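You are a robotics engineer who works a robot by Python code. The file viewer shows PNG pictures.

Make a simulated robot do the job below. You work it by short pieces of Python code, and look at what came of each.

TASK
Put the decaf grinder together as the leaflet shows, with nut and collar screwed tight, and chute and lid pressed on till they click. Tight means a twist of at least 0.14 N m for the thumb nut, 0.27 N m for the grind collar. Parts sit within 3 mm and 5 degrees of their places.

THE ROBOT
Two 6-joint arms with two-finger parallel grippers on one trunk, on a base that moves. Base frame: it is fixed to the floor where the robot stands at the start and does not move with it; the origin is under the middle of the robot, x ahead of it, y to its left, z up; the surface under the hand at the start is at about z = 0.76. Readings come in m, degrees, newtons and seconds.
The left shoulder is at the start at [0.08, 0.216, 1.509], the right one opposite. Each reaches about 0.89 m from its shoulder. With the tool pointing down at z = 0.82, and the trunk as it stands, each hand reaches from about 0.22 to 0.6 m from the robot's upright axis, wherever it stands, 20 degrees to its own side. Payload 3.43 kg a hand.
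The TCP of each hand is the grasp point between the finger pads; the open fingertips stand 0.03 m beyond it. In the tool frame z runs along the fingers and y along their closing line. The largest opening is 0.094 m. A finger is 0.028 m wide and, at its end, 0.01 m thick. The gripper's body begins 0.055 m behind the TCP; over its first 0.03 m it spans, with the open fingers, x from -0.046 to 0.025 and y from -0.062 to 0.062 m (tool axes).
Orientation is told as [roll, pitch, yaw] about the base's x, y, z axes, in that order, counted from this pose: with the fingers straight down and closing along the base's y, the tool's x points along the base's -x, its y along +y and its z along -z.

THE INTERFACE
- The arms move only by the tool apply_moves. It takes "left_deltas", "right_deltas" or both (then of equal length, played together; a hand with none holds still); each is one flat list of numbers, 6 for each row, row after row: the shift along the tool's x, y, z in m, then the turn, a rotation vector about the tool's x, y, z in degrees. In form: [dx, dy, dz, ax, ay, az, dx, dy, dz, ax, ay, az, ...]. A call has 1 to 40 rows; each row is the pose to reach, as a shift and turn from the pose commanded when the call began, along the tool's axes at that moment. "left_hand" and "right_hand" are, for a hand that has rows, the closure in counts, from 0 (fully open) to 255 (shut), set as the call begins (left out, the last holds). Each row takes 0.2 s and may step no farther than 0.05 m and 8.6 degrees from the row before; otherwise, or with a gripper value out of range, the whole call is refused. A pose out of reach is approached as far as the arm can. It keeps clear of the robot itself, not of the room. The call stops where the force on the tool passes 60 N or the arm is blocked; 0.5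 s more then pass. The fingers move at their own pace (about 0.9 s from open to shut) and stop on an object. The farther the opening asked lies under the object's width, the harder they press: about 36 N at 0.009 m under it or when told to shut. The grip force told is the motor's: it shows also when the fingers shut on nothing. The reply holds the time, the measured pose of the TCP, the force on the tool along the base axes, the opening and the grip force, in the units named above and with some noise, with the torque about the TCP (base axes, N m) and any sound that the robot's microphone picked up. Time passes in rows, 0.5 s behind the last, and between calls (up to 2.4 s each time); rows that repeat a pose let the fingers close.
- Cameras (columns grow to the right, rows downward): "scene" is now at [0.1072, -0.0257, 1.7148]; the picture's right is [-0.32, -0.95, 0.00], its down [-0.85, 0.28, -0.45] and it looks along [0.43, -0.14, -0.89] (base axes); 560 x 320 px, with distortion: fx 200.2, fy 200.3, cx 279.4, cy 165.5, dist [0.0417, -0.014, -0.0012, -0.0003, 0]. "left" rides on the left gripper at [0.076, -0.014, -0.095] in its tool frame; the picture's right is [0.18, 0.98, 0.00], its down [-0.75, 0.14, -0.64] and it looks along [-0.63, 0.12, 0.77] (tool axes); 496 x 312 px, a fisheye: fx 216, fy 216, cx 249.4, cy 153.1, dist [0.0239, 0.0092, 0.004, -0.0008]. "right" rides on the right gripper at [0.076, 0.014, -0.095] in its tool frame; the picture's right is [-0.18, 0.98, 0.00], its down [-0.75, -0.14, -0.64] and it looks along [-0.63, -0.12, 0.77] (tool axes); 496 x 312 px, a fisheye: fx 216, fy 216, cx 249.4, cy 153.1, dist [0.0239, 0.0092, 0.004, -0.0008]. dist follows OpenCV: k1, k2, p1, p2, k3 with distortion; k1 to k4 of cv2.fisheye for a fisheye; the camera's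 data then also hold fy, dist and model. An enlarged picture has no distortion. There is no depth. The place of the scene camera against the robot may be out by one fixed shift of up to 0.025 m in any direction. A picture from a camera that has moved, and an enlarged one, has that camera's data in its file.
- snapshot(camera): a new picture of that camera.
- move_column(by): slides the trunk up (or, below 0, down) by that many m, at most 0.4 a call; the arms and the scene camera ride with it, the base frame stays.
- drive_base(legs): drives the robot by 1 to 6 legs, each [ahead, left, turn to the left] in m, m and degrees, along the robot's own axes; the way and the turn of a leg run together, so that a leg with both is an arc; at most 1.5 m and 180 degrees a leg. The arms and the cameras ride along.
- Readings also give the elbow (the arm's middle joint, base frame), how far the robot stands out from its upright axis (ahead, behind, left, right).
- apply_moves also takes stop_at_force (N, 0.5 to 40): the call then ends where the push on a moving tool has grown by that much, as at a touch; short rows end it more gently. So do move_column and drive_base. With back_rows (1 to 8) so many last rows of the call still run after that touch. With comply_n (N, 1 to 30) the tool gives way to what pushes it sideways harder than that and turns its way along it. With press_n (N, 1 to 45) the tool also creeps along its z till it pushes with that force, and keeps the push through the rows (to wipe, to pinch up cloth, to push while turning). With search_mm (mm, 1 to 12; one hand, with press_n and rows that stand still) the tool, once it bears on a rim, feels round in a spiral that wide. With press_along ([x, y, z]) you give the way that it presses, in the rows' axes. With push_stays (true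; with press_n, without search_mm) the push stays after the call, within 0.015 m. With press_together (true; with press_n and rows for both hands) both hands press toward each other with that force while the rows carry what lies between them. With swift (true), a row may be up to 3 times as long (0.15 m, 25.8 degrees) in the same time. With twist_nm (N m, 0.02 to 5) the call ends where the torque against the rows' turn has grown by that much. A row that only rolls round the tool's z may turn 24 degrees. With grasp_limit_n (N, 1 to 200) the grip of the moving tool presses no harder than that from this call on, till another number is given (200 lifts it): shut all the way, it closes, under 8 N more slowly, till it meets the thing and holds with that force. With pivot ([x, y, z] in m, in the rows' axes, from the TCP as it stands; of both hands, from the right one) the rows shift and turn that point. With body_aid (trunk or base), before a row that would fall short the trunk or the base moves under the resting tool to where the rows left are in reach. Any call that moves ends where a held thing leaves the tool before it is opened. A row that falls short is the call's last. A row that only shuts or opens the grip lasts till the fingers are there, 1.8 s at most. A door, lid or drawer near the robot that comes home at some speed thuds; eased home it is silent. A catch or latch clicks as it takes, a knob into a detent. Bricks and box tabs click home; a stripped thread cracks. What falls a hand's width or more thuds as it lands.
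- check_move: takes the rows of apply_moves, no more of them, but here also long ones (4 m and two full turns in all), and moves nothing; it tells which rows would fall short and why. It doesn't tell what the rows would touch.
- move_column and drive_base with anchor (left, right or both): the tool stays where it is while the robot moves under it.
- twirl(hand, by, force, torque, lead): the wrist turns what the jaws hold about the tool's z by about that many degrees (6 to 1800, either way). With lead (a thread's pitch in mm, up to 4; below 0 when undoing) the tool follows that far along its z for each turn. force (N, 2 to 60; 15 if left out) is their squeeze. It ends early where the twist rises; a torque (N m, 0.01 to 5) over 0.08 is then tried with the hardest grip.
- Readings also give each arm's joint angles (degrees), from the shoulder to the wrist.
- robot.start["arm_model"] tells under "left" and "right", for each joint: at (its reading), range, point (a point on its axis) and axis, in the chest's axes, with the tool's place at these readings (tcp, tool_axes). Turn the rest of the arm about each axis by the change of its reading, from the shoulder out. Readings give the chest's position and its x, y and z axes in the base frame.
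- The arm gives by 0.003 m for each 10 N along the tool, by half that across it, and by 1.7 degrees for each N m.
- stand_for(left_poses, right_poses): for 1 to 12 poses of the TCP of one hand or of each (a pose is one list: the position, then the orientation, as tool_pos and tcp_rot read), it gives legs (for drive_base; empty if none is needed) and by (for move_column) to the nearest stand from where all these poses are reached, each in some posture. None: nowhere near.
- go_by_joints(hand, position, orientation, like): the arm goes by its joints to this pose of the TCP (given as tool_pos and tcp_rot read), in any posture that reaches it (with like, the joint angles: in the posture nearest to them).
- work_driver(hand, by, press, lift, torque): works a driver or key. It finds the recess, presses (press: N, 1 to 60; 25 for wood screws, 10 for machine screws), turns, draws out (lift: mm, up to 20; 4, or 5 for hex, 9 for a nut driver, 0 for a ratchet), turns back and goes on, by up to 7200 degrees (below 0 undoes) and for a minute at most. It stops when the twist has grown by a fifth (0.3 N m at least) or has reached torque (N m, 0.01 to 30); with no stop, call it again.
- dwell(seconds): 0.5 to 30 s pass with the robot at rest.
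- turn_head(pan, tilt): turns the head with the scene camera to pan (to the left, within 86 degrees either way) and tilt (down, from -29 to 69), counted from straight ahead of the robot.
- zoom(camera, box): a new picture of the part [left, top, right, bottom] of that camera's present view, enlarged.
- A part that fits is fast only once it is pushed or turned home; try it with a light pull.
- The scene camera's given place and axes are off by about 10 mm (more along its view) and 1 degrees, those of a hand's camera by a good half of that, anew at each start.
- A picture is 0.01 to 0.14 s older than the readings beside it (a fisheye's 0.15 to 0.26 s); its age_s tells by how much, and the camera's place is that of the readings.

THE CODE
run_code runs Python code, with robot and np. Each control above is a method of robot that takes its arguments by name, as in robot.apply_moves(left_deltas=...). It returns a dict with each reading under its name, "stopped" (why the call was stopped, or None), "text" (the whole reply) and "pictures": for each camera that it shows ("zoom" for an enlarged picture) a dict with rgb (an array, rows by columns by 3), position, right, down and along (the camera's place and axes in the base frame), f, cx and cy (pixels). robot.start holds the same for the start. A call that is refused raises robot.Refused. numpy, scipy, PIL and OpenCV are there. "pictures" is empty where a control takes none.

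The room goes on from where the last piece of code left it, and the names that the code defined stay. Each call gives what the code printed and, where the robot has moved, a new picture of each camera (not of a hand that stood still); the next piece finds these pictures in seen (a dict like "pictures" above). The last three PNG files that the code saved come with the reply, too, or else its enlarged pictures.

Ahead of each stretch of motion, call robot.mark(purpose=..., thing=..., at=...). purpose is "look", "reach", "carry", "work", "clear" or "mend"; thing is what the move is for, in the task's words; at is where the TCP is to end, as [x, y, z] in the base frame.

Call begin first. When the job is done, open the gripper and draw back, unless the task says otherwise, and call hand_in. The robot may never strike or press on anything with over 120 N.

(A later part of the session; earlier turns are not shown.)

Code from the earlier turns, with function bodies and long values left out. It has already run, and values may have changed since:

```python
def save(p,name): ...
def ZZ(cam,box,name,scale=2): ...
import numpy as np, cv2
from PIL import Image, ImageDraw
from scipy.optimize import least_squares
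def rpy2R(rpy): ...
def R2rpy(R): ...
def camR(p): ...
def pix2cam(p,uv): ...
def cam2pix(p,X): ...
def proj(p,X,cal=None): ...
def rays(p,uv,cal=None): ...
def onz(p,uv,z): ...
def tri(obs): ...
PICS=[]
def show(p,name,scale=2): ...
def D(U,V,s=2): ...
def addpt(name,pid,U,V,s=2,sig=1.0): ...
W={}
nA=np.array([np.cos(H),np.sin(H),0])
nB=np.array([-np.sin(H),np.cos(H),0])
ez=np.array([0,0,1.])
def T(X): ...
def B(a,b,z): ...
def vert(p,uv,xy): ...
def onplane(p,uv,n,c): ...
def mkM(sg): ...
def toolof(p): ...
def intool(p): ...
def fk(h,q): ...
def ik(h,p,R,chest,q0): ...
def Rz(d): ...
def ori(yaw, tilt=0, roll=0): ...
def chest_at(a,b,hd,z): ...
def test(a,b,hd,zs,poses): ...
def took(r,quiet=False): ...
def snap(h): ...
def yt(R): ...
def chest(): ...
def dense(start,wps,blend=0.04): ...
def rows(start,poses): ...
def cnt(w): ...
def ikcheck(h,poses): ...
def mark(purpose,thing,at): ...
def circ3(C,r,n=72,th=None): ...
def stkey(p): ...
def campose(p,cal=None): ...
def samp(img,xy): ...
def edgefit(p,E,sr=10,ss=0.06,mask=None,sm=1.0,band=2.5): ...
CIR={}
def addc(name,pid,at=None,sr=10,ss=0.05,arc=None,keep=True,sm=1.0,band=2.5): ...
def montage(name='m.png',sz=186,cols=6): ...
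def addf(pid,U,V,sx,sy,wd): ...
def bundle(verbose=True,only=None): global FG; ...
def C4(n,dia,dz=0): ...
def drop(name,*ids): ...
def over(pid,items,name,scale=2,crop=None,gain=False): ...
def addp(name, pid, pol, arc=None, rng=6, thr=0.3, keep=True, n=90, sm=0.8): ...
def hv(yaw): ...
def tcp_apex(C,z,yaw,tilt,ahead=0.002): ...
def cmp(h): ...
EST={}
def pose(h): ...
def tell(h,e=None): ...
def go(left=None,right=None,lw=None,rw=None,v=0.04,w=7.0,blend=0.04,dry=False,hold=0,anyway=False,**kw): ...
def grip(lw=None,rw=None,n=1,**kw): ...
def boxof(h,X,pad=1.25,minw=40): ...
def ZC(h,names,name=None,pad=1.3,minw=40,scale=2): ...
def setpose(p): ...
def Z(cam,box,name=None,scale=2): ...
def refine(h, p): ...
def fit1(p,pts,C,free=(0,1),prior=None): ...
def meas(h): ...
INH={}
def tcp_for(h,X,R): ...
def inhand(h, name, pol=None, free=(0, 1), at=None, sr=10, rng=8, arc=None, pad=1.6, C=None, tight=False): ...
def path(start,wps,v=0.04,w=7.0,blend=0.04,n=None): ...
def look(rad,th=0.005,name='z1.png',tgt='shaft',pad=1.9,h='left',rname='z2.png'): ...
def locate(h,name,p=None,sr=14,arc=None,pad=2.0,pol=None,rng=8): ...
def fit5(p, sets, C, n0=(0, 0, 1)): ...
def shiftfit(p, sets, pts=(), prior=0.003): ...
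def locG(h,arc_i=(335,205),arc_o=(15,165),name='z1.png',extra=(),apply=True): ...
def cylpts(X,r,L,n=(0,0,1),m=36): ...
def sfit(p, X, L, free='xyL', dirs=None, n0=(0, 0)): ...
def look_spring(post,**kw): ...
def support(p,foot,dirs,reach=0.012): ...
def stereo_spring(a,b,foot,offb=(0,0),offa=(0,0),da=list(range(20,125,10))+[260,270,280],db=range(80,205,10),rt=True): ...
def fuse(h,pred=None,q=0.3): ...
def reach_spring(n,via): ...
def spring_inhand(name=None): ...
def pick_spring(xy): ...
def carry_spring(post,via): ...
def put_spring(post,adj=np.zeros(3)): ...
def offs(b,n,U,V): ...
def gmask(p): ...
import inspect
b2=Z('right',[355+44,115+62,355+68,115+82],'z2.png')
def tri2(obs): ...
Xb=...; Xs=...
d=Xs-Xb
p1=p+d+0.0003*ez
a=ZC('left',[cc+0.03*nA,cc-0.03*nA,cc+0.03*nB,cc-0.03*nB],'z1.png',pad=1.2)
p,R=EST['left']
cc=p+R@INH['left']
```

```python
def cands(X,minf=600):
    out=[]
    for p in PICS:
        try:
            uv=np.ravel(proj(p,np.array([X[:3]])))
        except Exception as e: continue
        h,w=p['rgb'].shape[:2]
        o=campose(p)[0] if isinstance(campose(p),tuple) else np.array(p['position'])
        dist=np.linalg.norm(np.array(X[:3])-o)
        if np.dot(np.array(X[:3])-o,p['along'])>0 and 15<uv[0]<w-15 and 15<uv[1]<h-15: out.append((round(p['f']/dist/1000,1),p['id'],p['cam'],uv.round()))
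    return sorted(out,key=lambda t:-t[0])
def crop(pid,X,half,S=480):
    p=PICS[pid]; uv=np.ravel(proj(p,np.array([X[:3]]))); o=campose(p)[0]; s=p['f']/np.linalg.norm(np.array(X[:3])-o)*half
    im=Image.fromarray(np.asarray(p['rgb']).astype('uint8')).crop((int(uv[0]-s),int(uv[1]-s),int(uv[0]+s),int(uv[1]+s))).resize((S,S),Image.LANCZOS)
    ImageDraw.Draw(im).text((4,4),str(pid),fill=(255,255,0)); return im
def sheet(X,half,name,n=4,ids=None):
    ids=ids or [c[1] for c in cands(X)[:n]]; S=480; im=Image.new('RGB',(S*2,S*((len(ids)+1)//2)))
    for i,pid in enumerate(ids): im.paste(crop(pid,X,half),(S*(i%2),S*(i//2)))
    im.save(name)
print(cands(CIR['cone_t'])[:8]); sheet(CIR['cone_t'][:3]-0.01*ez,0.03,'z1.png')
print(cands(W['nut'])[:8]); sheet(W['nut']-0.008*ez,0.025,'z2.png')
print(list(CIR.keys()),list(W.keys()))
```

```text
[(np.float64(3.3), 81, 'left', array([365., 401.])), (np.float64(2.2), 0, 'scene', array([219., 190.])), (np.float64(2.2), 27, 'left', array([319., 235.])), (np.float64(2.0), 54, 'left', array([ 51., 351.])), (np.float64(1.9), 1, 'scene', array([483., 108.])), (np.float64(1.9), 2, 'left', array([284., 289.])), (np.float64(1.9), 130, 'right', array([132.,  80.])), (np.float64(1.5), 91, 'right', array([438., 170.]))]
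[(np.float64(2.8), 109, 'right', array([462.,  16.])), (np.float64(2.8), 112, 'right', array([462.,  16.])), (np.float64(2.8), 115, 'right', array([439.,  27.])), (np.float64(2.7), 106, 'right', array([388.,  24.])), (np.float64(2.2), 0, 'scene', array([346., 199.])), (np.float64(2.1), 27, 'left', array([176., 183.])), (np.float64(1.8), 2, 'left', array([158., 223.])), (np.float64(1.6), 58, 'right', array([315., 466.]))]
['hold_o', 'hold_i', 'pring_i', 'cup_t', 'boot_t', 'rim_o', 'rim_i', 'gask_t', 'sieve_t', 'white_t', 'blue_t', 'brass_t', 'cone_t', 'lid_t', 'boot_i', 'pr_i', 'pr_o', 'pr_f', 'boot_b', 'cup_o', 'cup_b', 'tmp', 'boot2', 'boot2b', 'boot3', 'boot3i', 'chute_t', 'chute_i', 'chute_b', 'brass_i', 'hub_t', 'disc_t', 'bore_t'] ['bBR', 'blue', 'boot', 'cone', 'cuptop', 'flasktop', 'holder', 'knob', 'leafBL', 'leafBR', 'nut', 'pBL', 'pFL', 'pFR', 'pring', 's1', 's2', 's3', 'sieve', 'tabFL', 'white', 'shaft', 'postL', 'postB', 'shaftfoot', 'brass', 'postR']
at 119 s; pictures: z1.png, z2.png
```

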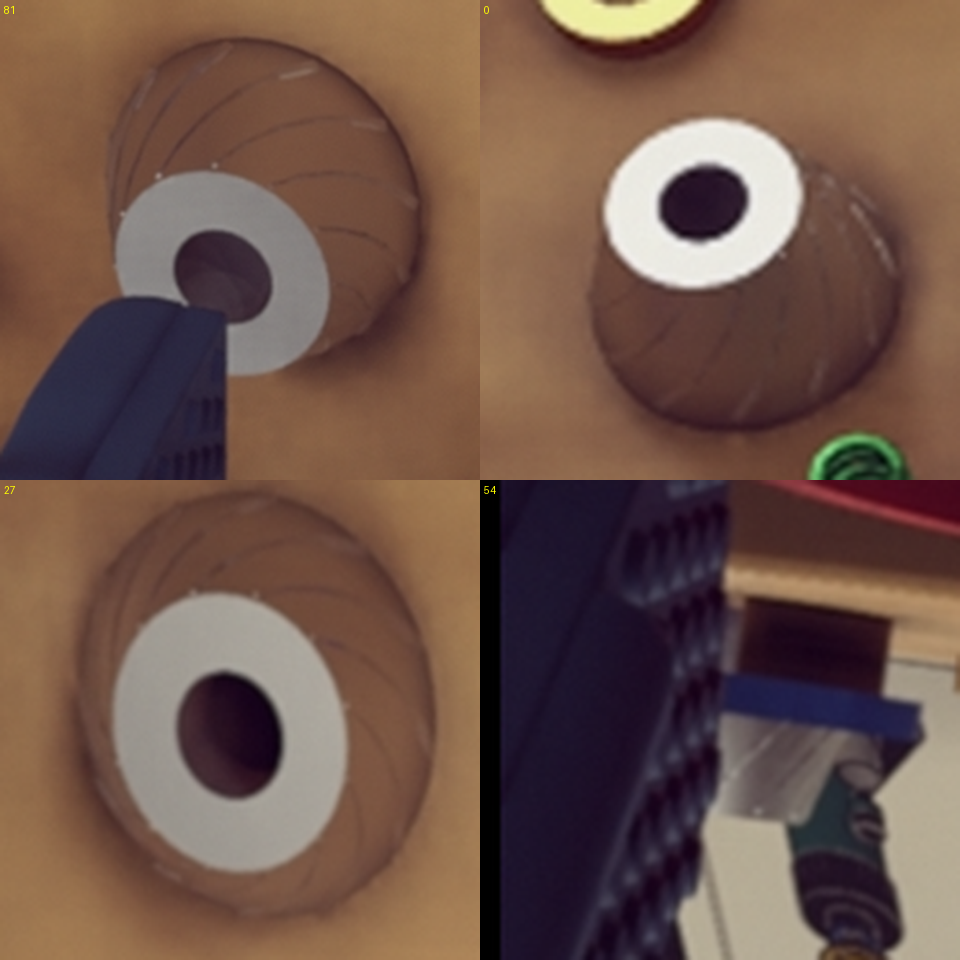

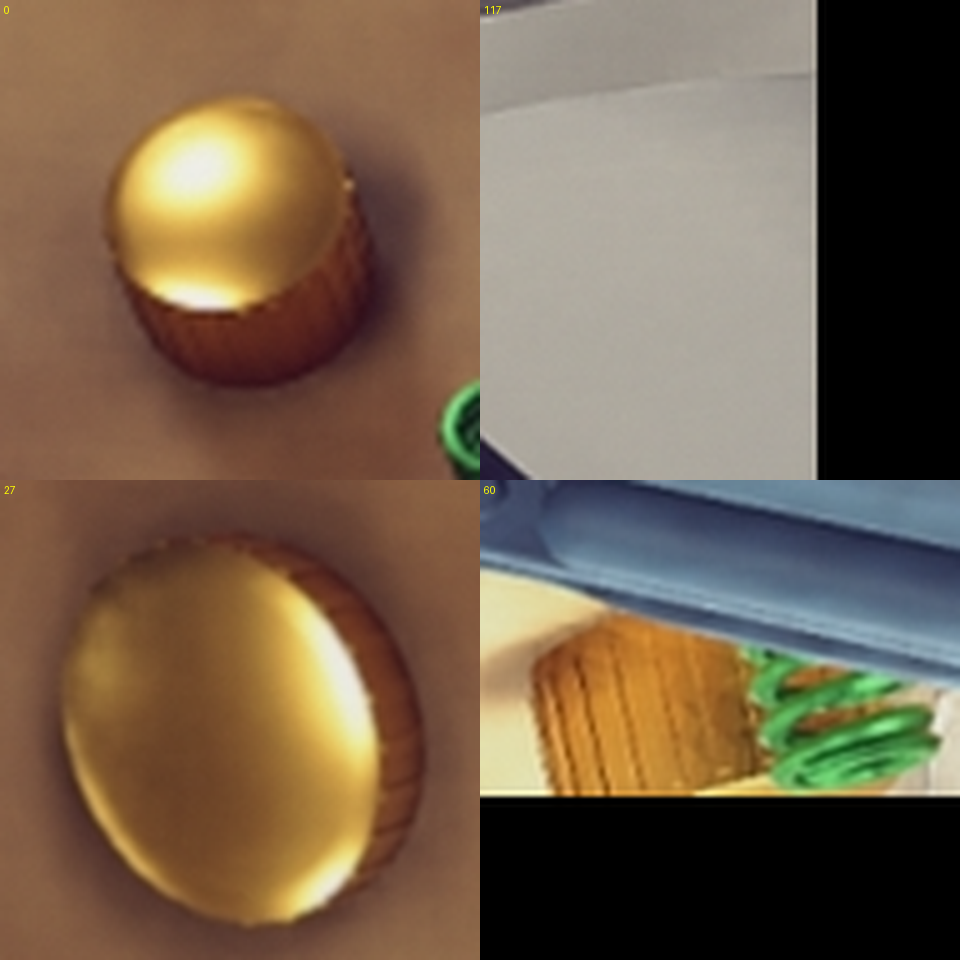

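```python
p,R=EST['left']
mark('clear','impeller',p+0.065*ez)
grip(lw=0.061,n=1,grasp_limit_n=200)
cone=CIR['cone_t'][:3].copy()
Rc=ori(-60,0,0)
hov=np.r_[cone[:2],0.7727+0.03+0.045]
wp=[(p+0.066*ez,R,0.01),(B(0.675,0.09,1.025),Rc,0.05),(hov+0.05*ez,Rc,0.03),(hov,Rc)]
mark('reach','cone burr',hov)
r=go(left=wp,hold=2)
a=ZC('left',['cone_t'],'z1.png',pad=2.6)
b=Z('right',[355,115,455,215],'z2.png')
```

```text
t 120.1 stopped None | left joints allow a turn about the tool's z of: [140.0, -200.0]
left T [ 0.6319 -0.0287  0.9619] ytr [-59.95   0.04   0.02] dev [-0.6  0.8  0.4] F [-0.1 -0.3  0.5] M [-0.05  0.03  0.01] w 0.0615 g 0.0 q [ -31   24   79    0 -103  -29]
t 123.2 stopped None | left joints allow a turn about the tool's z of: [110.0, -230.0]
left T [0.673  0.216  0.8477] ytr [-59.98   0.01   0.06] dev [-1.5  1.1  0.1] F [-0.8  0.9 -0.1] M [0.01 0.01 0.  ] w 0.0615 g 0.0 q [ -1  20  64   0 -84 -59]
pic 147 left [202.  69. 288. 155.] f 1170.6
at 123 s; pictures: scene, left, z1.png, z2.png
```

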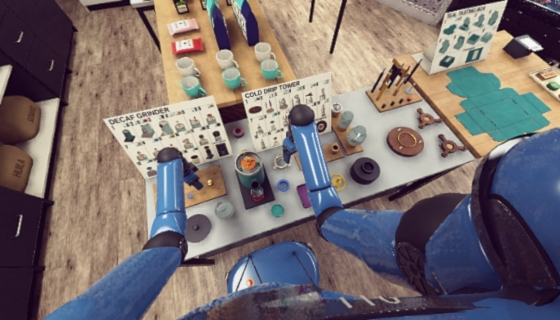

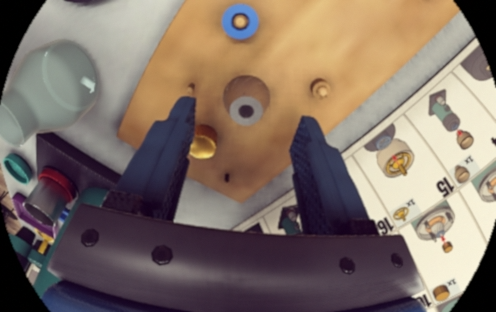

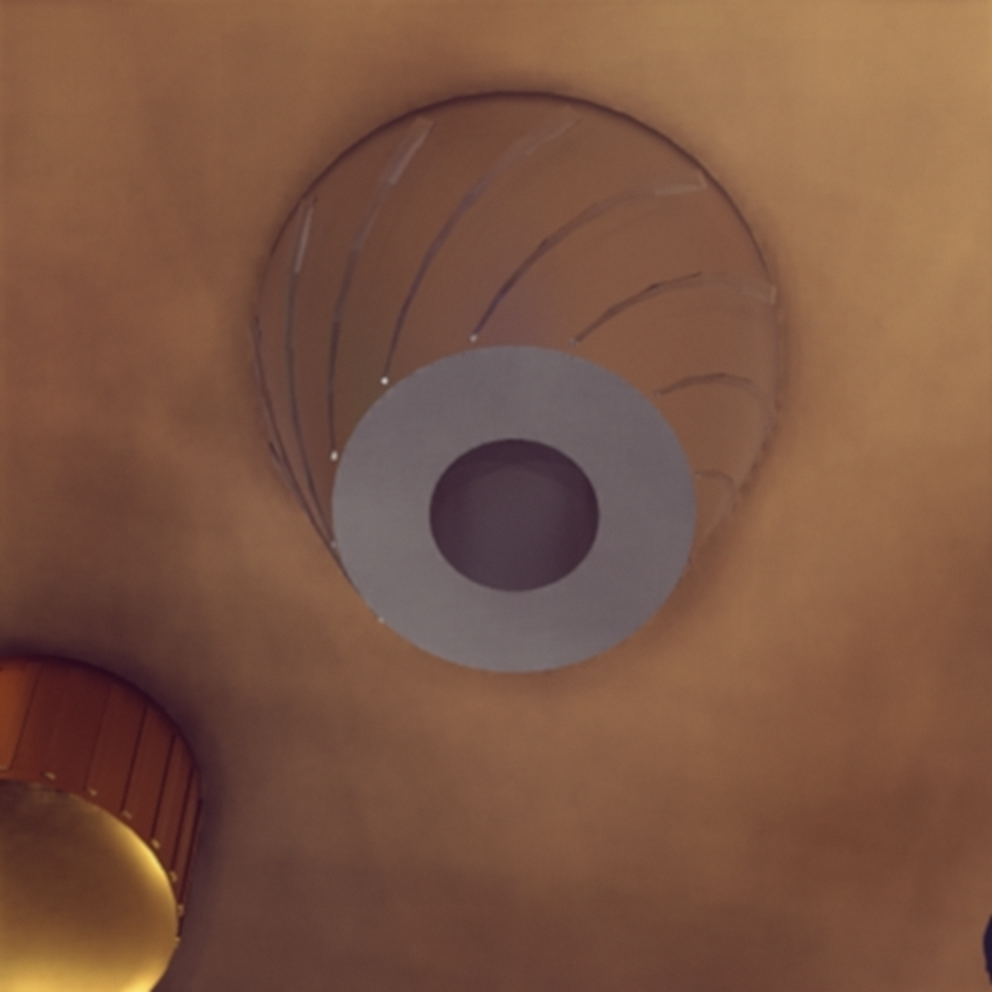

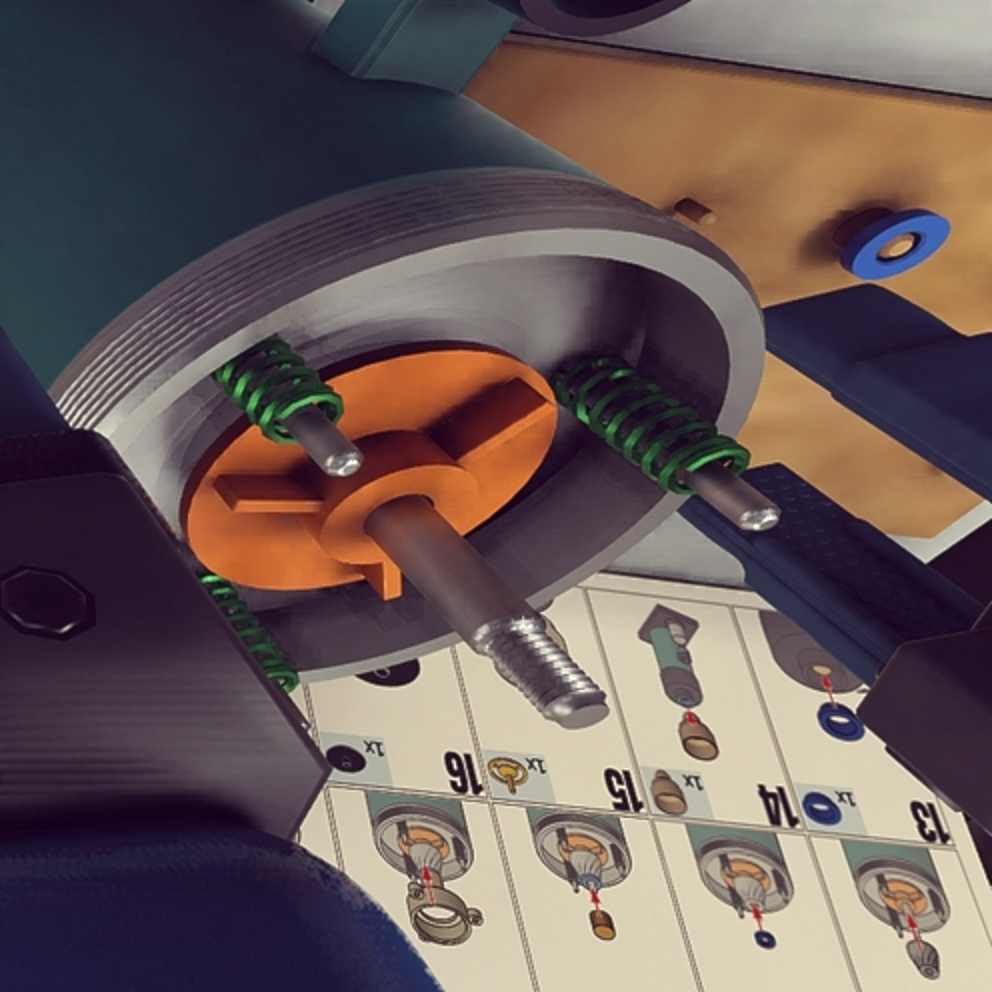

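```python
c,c2=locate('left','cone_t',p=a)
print(CIR['cone_t'],T(CIR['cone_t'][:3]))
CIR['cone_b']=np.r_[c[:2],0.7727,0.019]
CIR['cone_i']=np.r_[c[:3],0.0053]
ci,_=locate('left','cone_i',p=a,pol=1,rng=4)
over(a['id'],[circ3(c,c[3]),circ3(CIR['cone_b'],0.019),circ3(CIR['cone_b'][:3]+0.008*ez,0.019),circ3(CIR['cone_i'],0.0053)],'z1.png')
an=ZC('left',[W['nut']+0.02*nA,W['nut']-0.02*nA,W['nut']+0.02*nB,W['nut']-0.02*nB,W['nut']-0.02*ez],'z2.png',pad=1.3)
ab=ZC('left',['blue_t'],'z3.png',pad=2); cb,_=locate('left','blue_t',p=ab)
```

```text
cone_t seen at [0.6734 0.2149 0.7966] 0.24 z free [0.6734 0.215  0.7968] 0.18 n 72
[0.705  0.0561 0.7966 0.0116] [0.6736 0.2156 0.7966]
cone_i seen at [0.6734 0.2149 0.7966] 0.77 z free [0.6725 0.216  0.7992] 0.09 n 90
pic 149 left [174. 121. 225. 172.] f 1850.3
pic 150 left [202.   0. 275.  59.] f 1220.4
blue_t seen at [0.6316 0.2579 0.7844] 0.2 z free [0.6316 0.2579 0.7846] 0.1 n 72
at 123 s; pictures: z1.png, z2.png, z3.png
```

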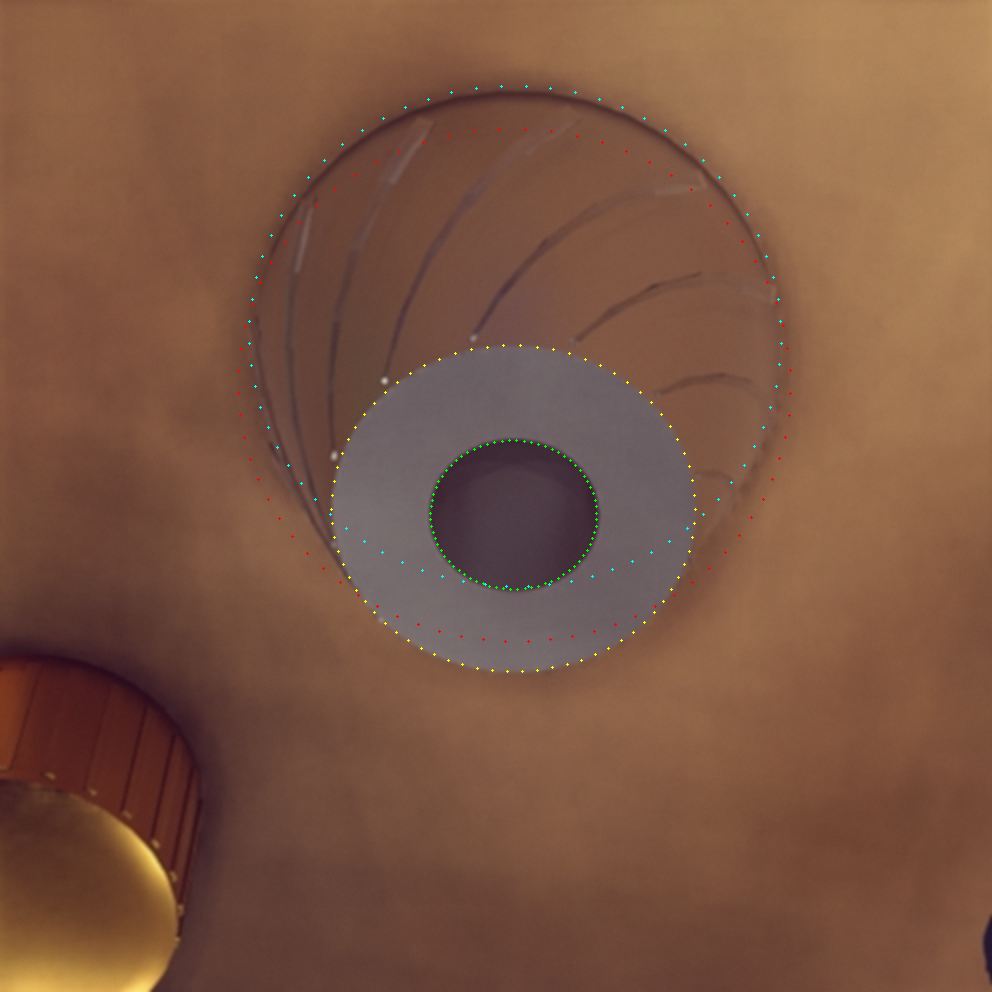

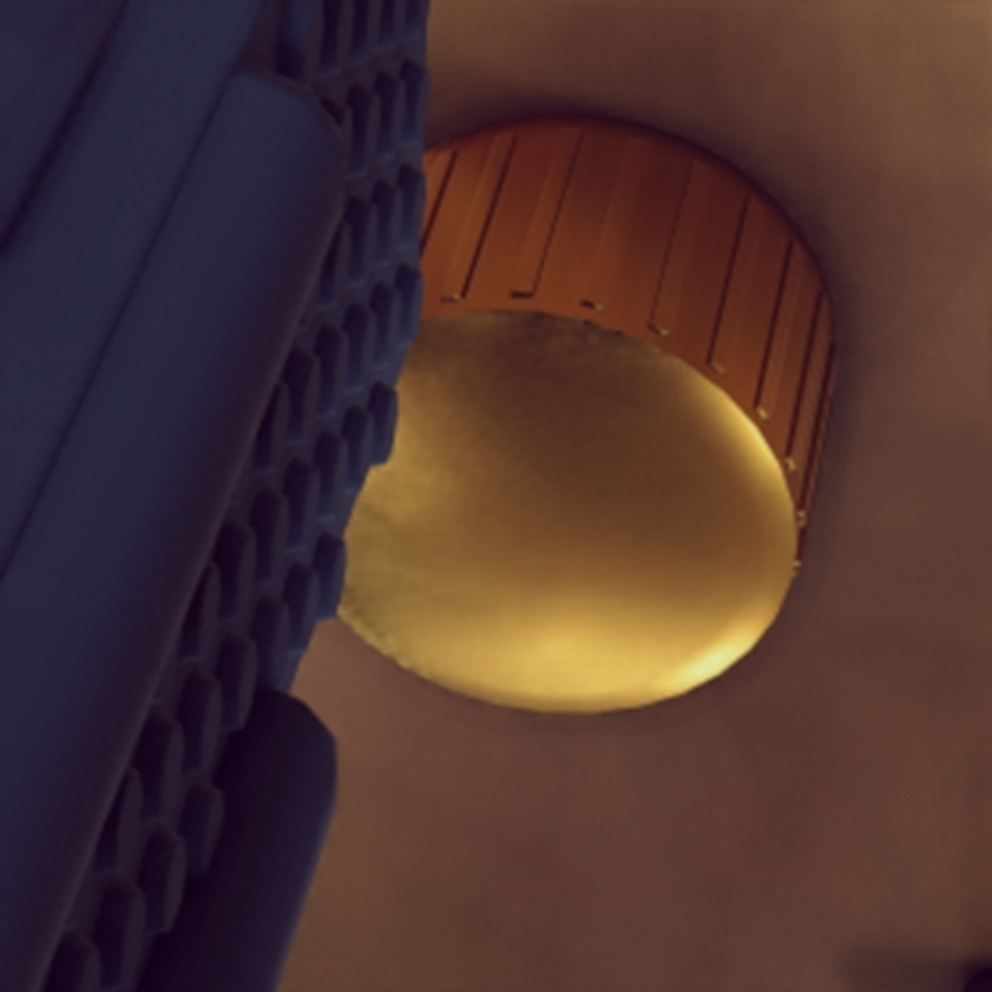

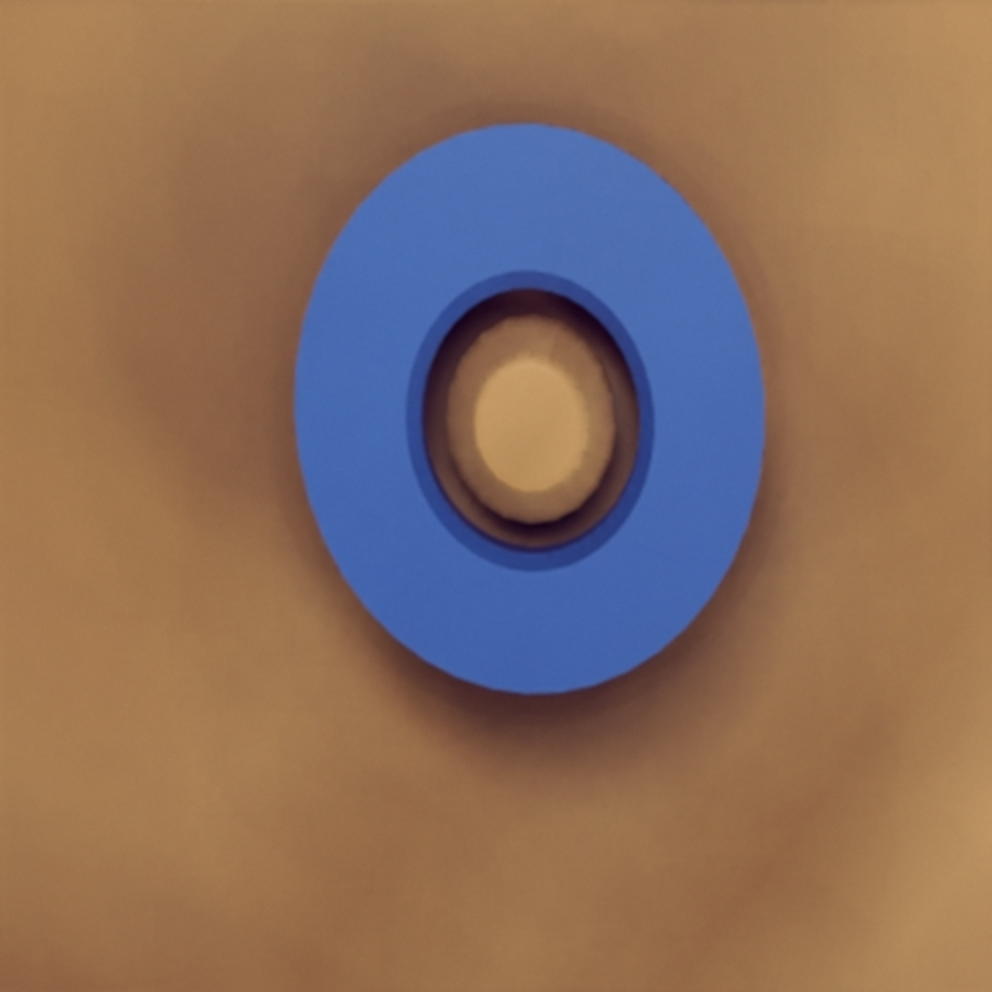

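```python
f=Z('left',[160,40,340,200],'z1.png')
p,R=EST['left']
```

```text
at 123 s; pictures: z1.png
```

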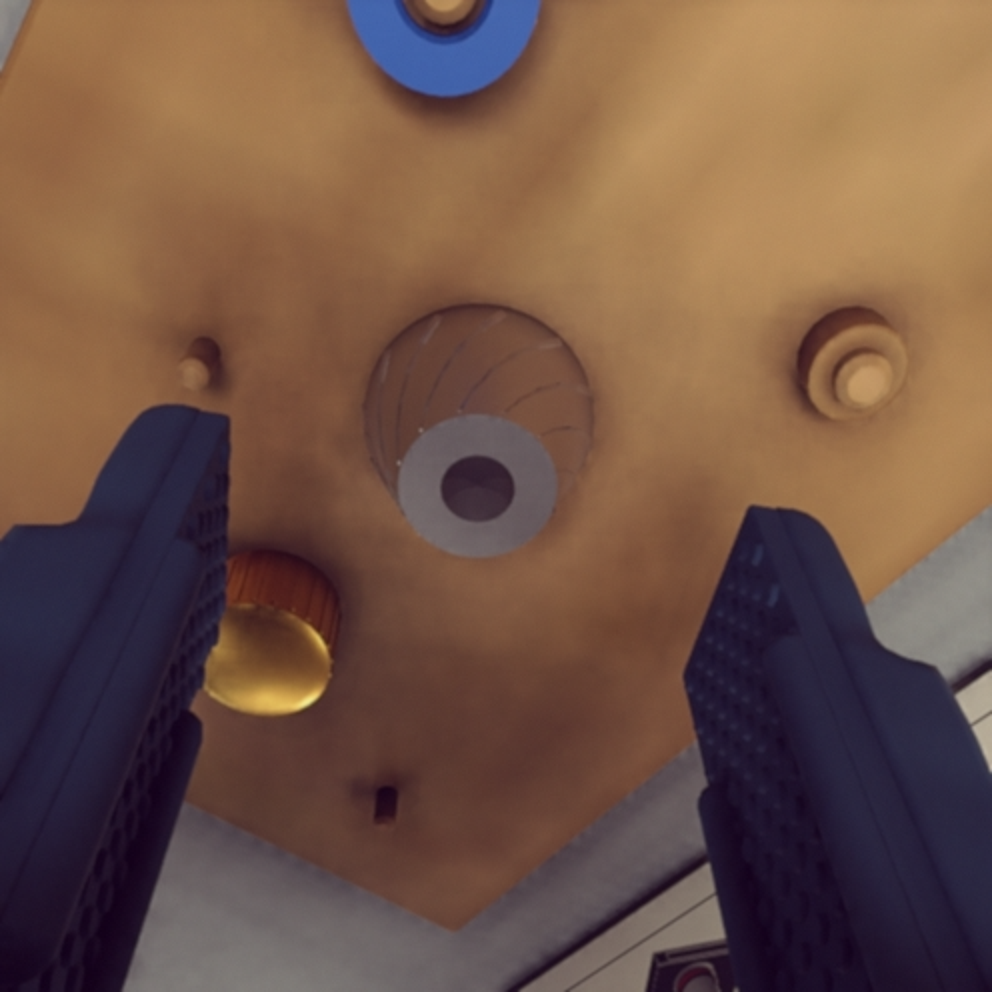

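```python
for uv in [(204,352),(850,357)]:
    X=np.ravel(onz(f,np.array([D(*uv)]),0.7727)); print(T(X),R.T@(X-np.r_[c[:2],X[2]]))
```

```text
[0.6337 0.1953 0.7727] [ 0.003  -0.0442 -0.    ]
[0.7112 0.2609 0.7727] [0.021  0.0558 0.0001]
at 123 s; pictures: none, as the robot has not moved
```

```python
g=np.r_[c[:2],0.7727+0.03+0.0012]
mark('reach','cone burr',g)
r=go(left=[(g+0.02*ez,Rc,0.005),(g,Rc)],lw=0.047,v=0.02)
grip(lw=0.0,n=2,grasp_limit_n=20)
CIR['cone_t']=c.copy()
ih,a=inhand('left','cone_t',pad=2.2); INH['left']=ih
over(a['id'],[circ3(CIR['tmp'],CIR['tmp'][3])],'z1.png')
```

```text
t 124.3 stopped None | left joints allow a turn about the tool's z of: [110.0, -230.0]
left T [0.6734 0.2148 0.804 ] ytr [-59.98  -0.     0.02] dev [ 0.  -0.7  1.2] F [ 0.2  0.5 -0.6] M [ 0.04 -0.02 -0.02] w 0.0475 g 0.1 q [ -1  23  52   0 -74 -58]
t 125.7 stopped None | left joints allow a turn about the tool's z of: [110.0, -230.0]
left T [0.6734 0.2148 0.8041] ytr [-59.94   0.01   0.01] dev [0.  0.2 1.7] F [0.8 0.6 0. ] M [-0.01  0.04  0.  ] w 0.0353 g 18.1 q [ -1  23  51   0 -74 -58]
pic 152 left [196.  99. 291. 194.] f 1087.7
cone_t in tool [ 0.0005 -0.0005  0.0075] 0.76 free z [ 0.001  -0.0006  0.0068] 0.2
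at 126 s; pictures: scene, left, z1.png
```

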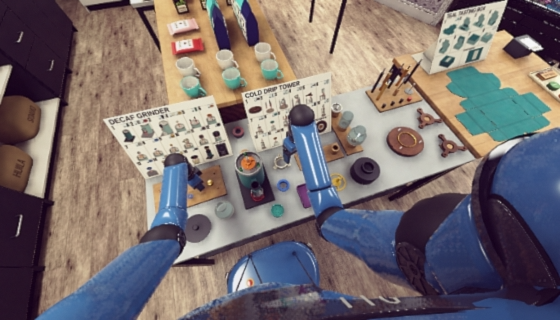

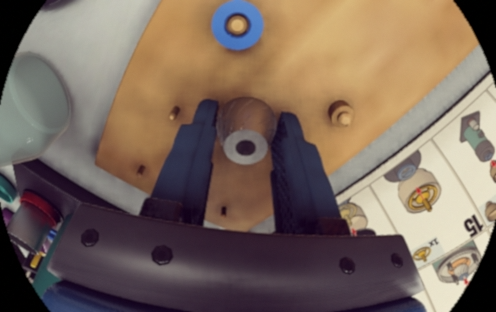

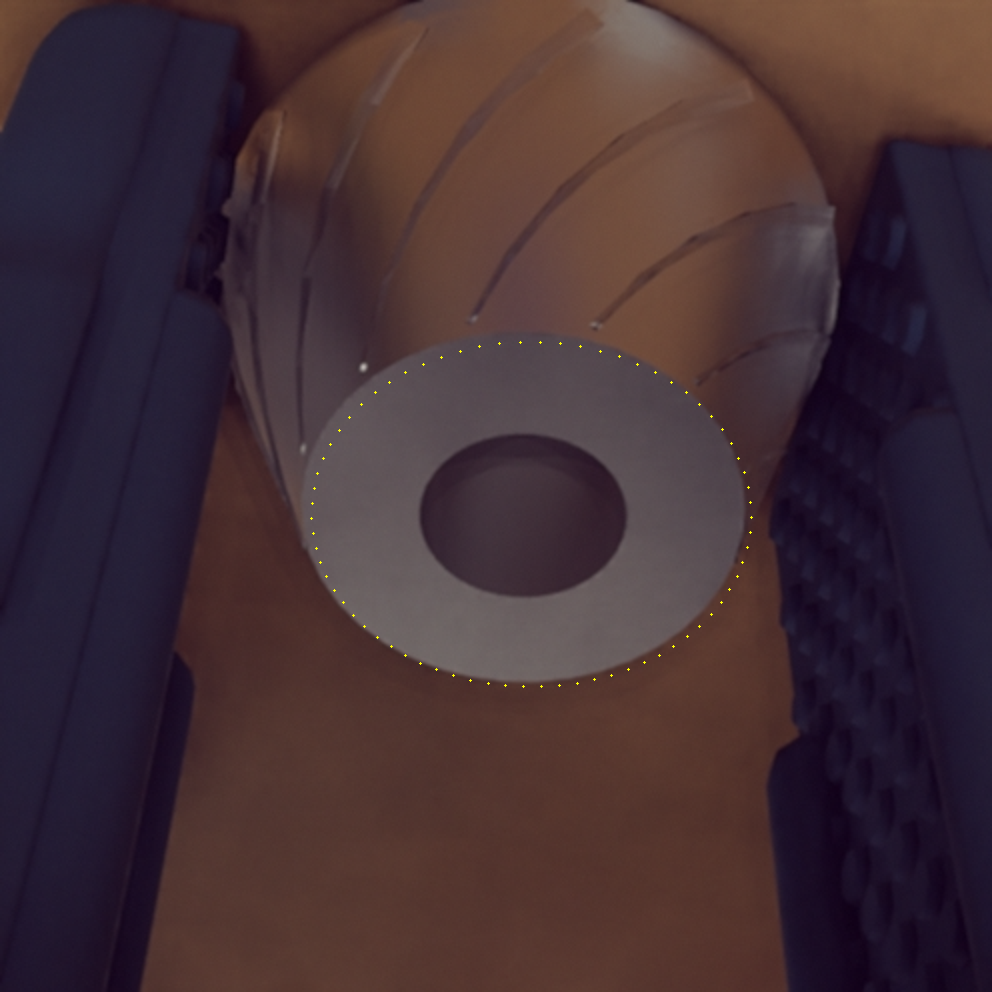

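```python
INH['left']=np.array([0.0010,-0.0006,0.0068])
p,R=EST['left']
AXs=np.r_[B(0.6333,-0.0311,0)[:2],0.9886]
hov=tcp_for('left',AXs+(0.024+0.005)*ez,Rc); print(T(hov))
mark('carry','cone burr',hov)
r=go(left=[(p+0.07*ez,Rc,0.03),(B(0.675,0.09,1.025),Rc,0.04),(hov+0.003*ez,Rc,0.003),(hov,Rc)],hold=2)
CIR['tmp2']=np.r_[EST['left'][0]+EST['left'][1]@INH['left'],0.0116]
a=ZC('left',['tmp2'],'z1.png',pad=2.2)
b=Z('right',[385,145,485,245],'z2.png')
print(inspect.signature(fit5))
```

```text
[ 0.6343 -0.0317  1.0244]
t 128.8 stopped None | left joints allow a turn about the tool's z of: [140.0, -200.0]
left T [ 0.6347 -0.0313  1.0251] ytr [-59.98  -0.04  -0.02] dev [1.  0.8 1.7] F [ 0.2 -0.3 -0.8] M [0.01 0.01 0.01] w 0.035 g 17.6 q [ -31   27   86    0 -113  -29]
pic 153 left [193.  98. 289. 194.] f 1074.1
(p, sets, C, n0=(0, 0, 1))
at 129 s; pictures: scene, left, z1.png, z2.png
```

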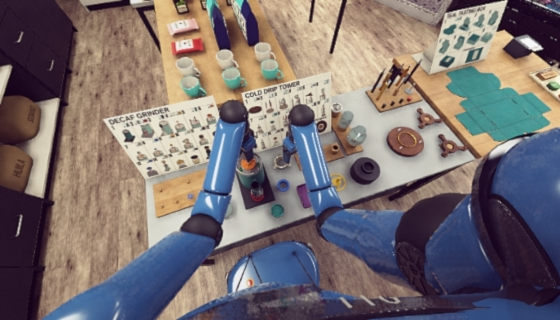

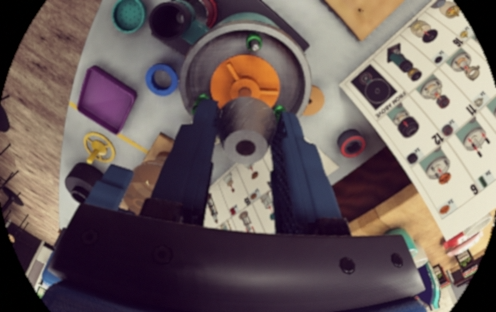

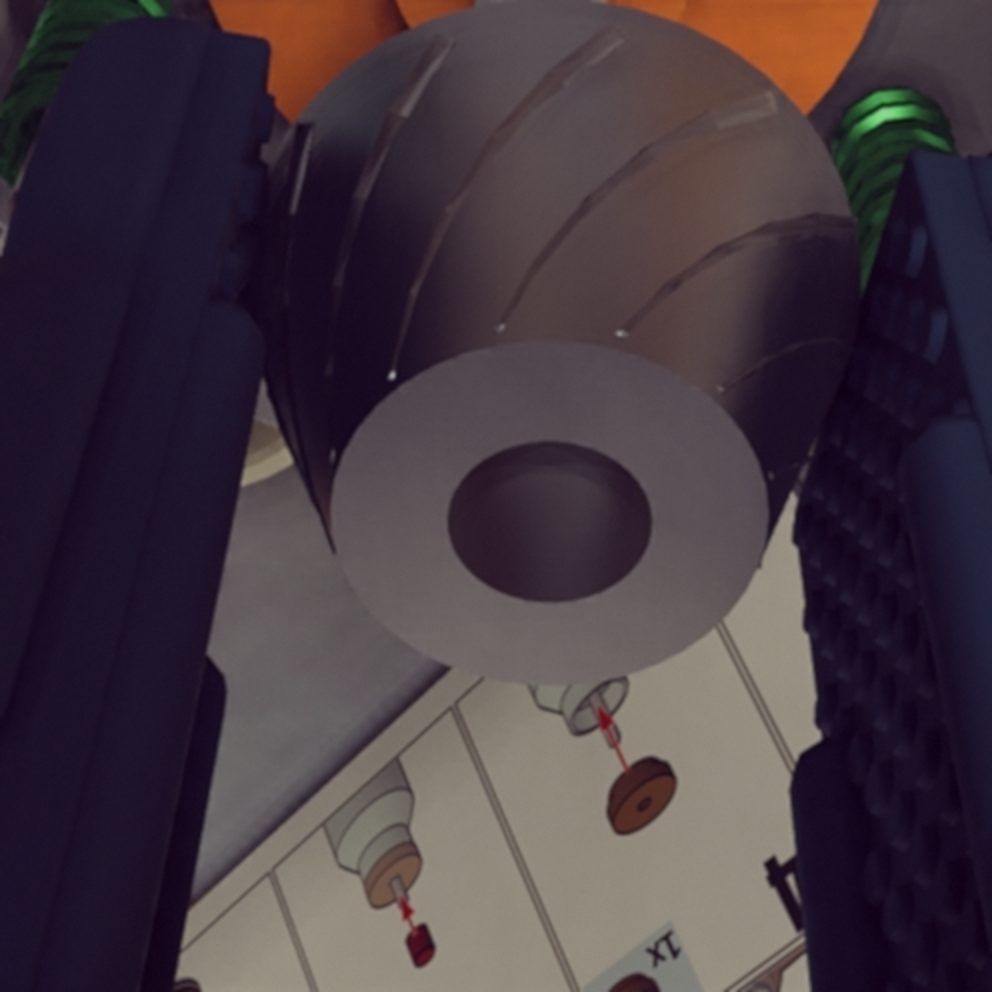

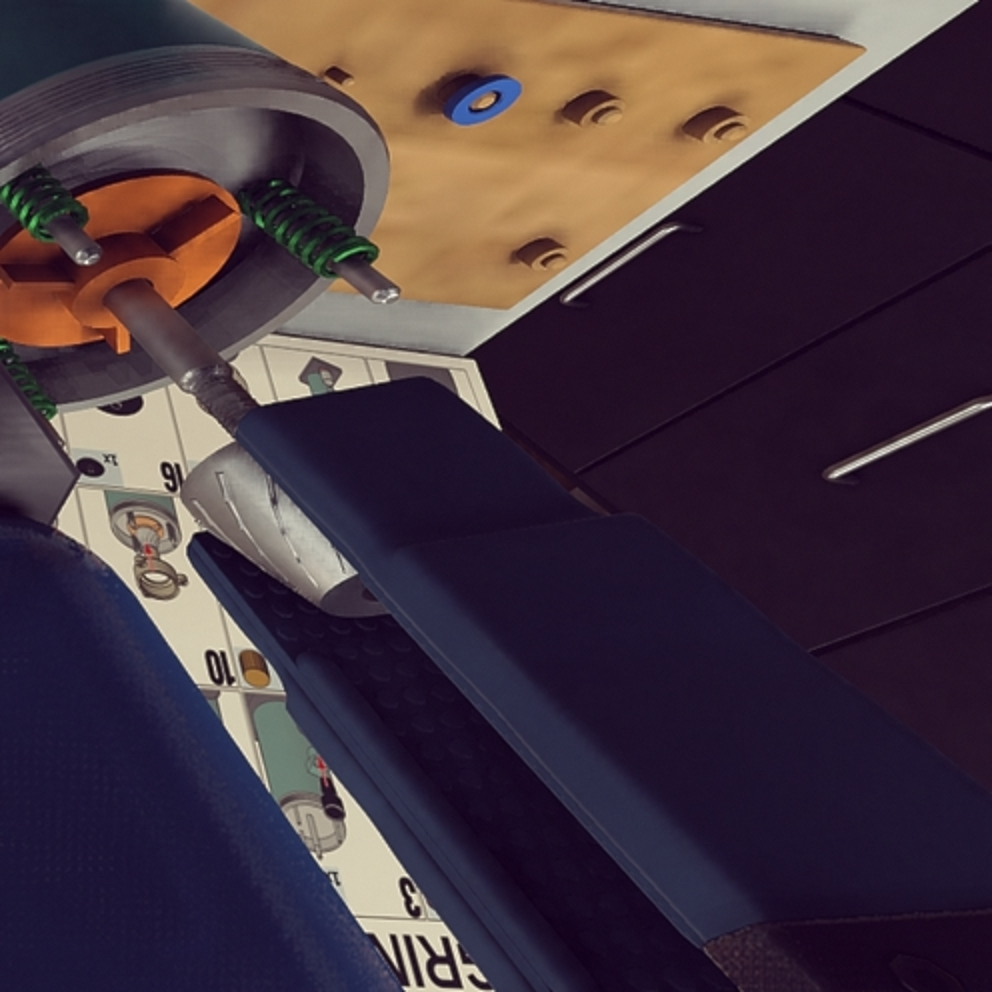

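```python
ih,a=inhand('left','tmp2',pad=2.2,pol=None)
g=locG('left',arc_i=(335,205),arc_o=(15,165),name='z1.png')
p,R=EST['left']; cc=p+R@INH['left']
b=ZC('right',[cc,cc-0.05*ez,cc-0.024*ez+0.02*R[:,0],cc-0.024*ez-0.02*R[:,0]],pad=1.1)
over(b['id'],[circ3(cc,0.0116),circ3(cc-0.024*ez,0.0185),circ3(AXs-0.0151*ez,0.005),circ3(AXs-0.04*ez,0.005)],'z2.png')
```

```text
pic 155 left [193.  98. 289. 194.] f 1074.1
tmp2 in tool [ 0.001  -0.0006  0.0068] 0.32 free z [ 0.0009 -0.0006  0.007 ] 0.21
pic 156 left [172.  11. 316. 156.] f 611.5
hand is off by [0.95 0.15 0.01] rms 0.14 [40, 32]
part [ 0.6346 -0.0306  1.0183] axis [ 0.6334 -0.0311  0.9886]
pic 157 right [404. 183. 446. 225.] f 1154.9
at 129 s; pictures: z1.png, z2.png
```

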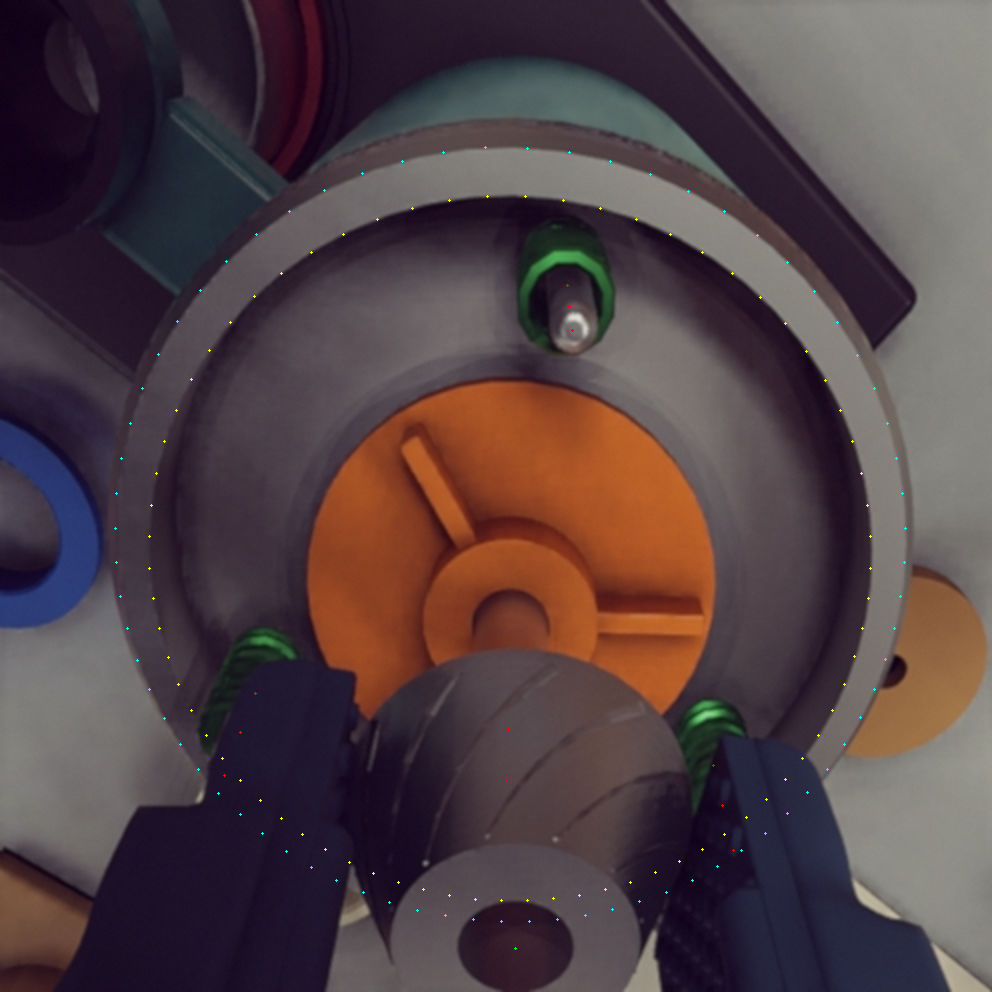

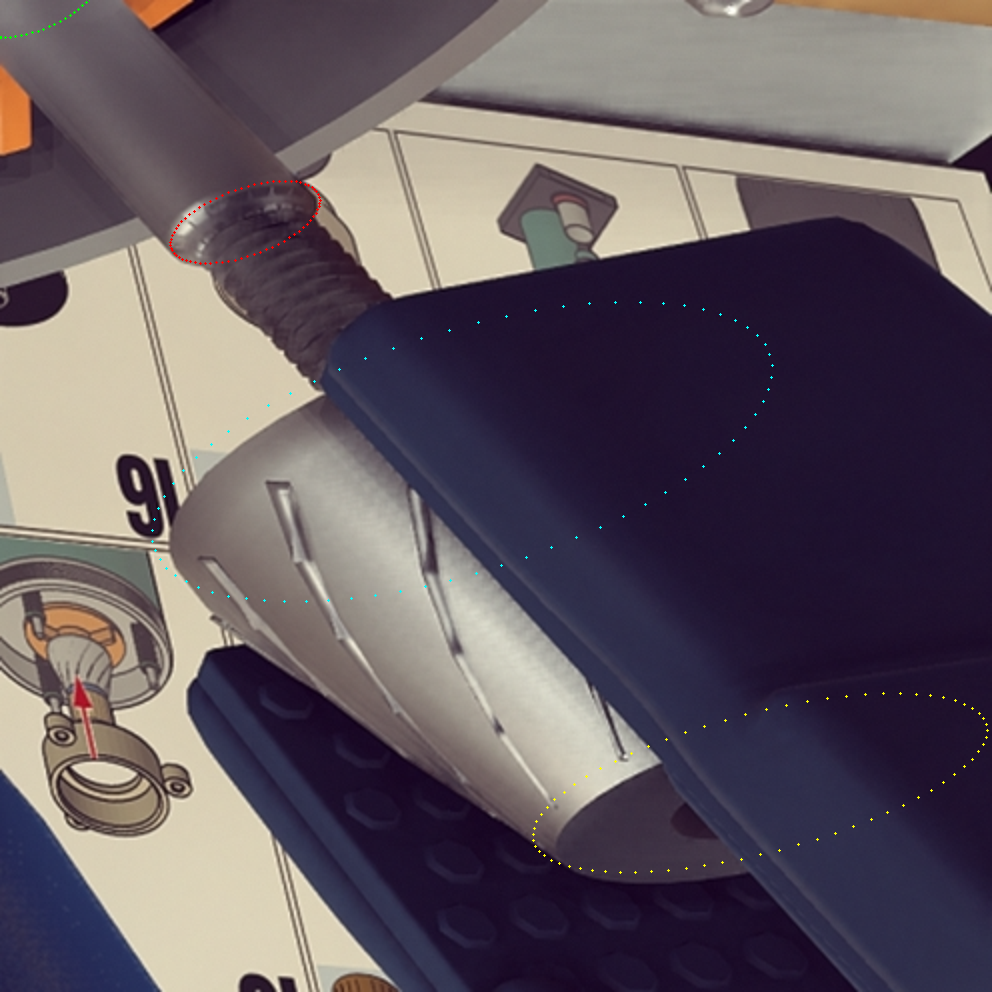

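```python
def circfit(sets,C0,fixr=False,Nrm=None):
    # sets: [(pic,pts)] ; horizontal circle, residual in mm at the circle's plane scaled by pixel
    def res(x):
        C=np.r_[x[:3],C0[3] if fixr else x[3]]; out=[]
        for pic,pts in sets:
            uv=proj(pic,circ3(C,C[3],) if True else None)
            th=np.linspace(0,2*np.pi,720,endpoint=False); P3=C[:3]+C[3]*np.c_[np.cos(th),np.sin(th),0*th]; uv=proj(pic,P3)
            dd=np.linalg.norm(np.asarray(pts)[:,None]-uv[None],axis=2); j=dd.argmin(1); tv=uv[(j+1)%720]-uv[j-1]; tv/=np.linalg.norm(tv,axis=1)[:,None]
            e=np.asarray(pts)-uv[j]; out+=list(e[:,0]*tv[:,1]-e[:,1]*tv[:,0])
        return np.array(out)
    s=least_squares(res,np.array(C0,float),x_scale=1e-3,diff_step=None,loss='soft_l1'); x=s.x.copy()
    if fixr: x[3]=C0[3]
    return x,float(np.sqrt(np.mean(s.fun**2)))
CIR['tmp']=np.r_[cc,0.0116]
a=ZC('left',['tmp'],pad=2.0); pl=addc('tmp',a['id'],sr=10,ss=0.03,keep=False)
pr=np.array([D(*u) for u in [(553,845),(560,828),(580,807),(610,787),(640,773),(560,864),(580,876),(610,882),(650,884),(700,881),(740,875)]])
C,e=circfit([(a,pl),(b,pr)],CIR['tmp']); print(T(C[:3]),C[3],e, R.T@(C[:3]-p))
over(b['id'],[circ3(C,C[3]),circ3(C[:3]-0.024*ez,0.0185),circ3(AXs-0.0151*ez,0.005)],'z2.png')
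```

```text
pic 158 left [199. 103. 286. 190.] f 1193.3
[ 0.6342 -0.0301  1.019 ] 0.011481239694684047 0.7118339629657171 [ 0.0016 -0.0007  0.006 ]
at 129 s; pictures: z2.png
```

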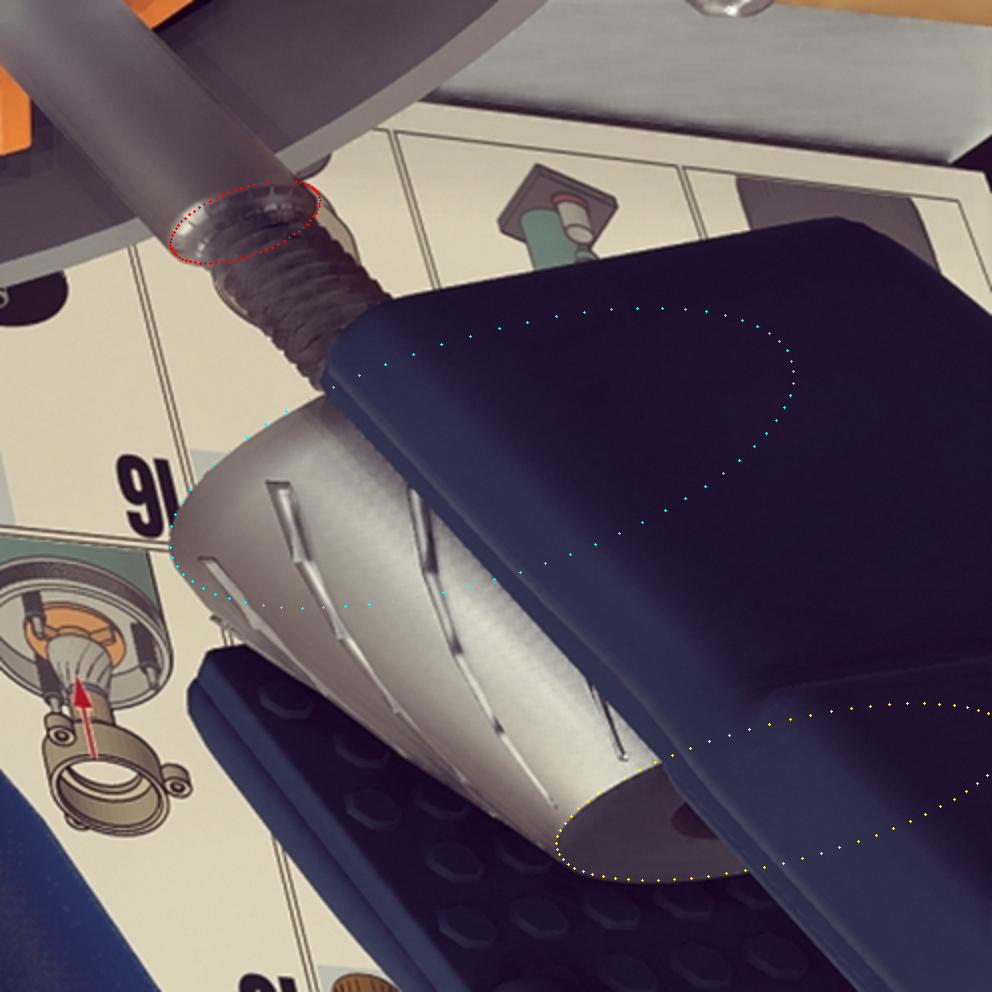

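```python
p,R=EST['left']; INH['left']=R.T@(C[:3]-p)
AXs=np.r_[B(0.6334,-0.0310,0)[:2],0.9886]
d=AXs-C[:3]; d[2]=0
p1=p+d-0.002*ez; end=p+d+(0.9705-0.0015-C[2])*ez
mark('carry','cone burr',end)
r=go(left=[(p1,R,0.0),(end,R)],v=0.005,stop_at_force=4)
p,R=EST['left']; cc=p+R@INH['left']; print('top',T(cc))
CIR['tmp']=np.r_[cc,0.0115]; a=ZC('left',['tmp'],'z1.png',pad=2.2)
b=Z('right',[370,130,450,210],'z2.png')
```

```text
t 131.8 stopped stopped in row 13 (left hand): the force on the tool changed by as much as was asked; the commanded pose now lies on the row's line, as far along as the tool got | left joints allow a turn about the tool's z of: [140.0, -200.0] ; stopped in row 13 (left hand): the force on the tool changed by as much as was asked; the commanded pose now lies on the row's line, as far along as the tool got
left T [ 0.6332 -0.0324  0.9788] ytr [-60.     0.04  -0.07] dev None F [ 2.6 -0.3 -1.1] M [-0.05 -0.06  0.04] w 0.0337 g 22.3 q [ -31   25   80    0 -105  -29]
top [ 0.6317 -0.0314  0.9728]
pic 159 left [194.  99. 291. 196.] f 1063.5
at 132 s; pictures: scene, left, z1.png, z2.png
```

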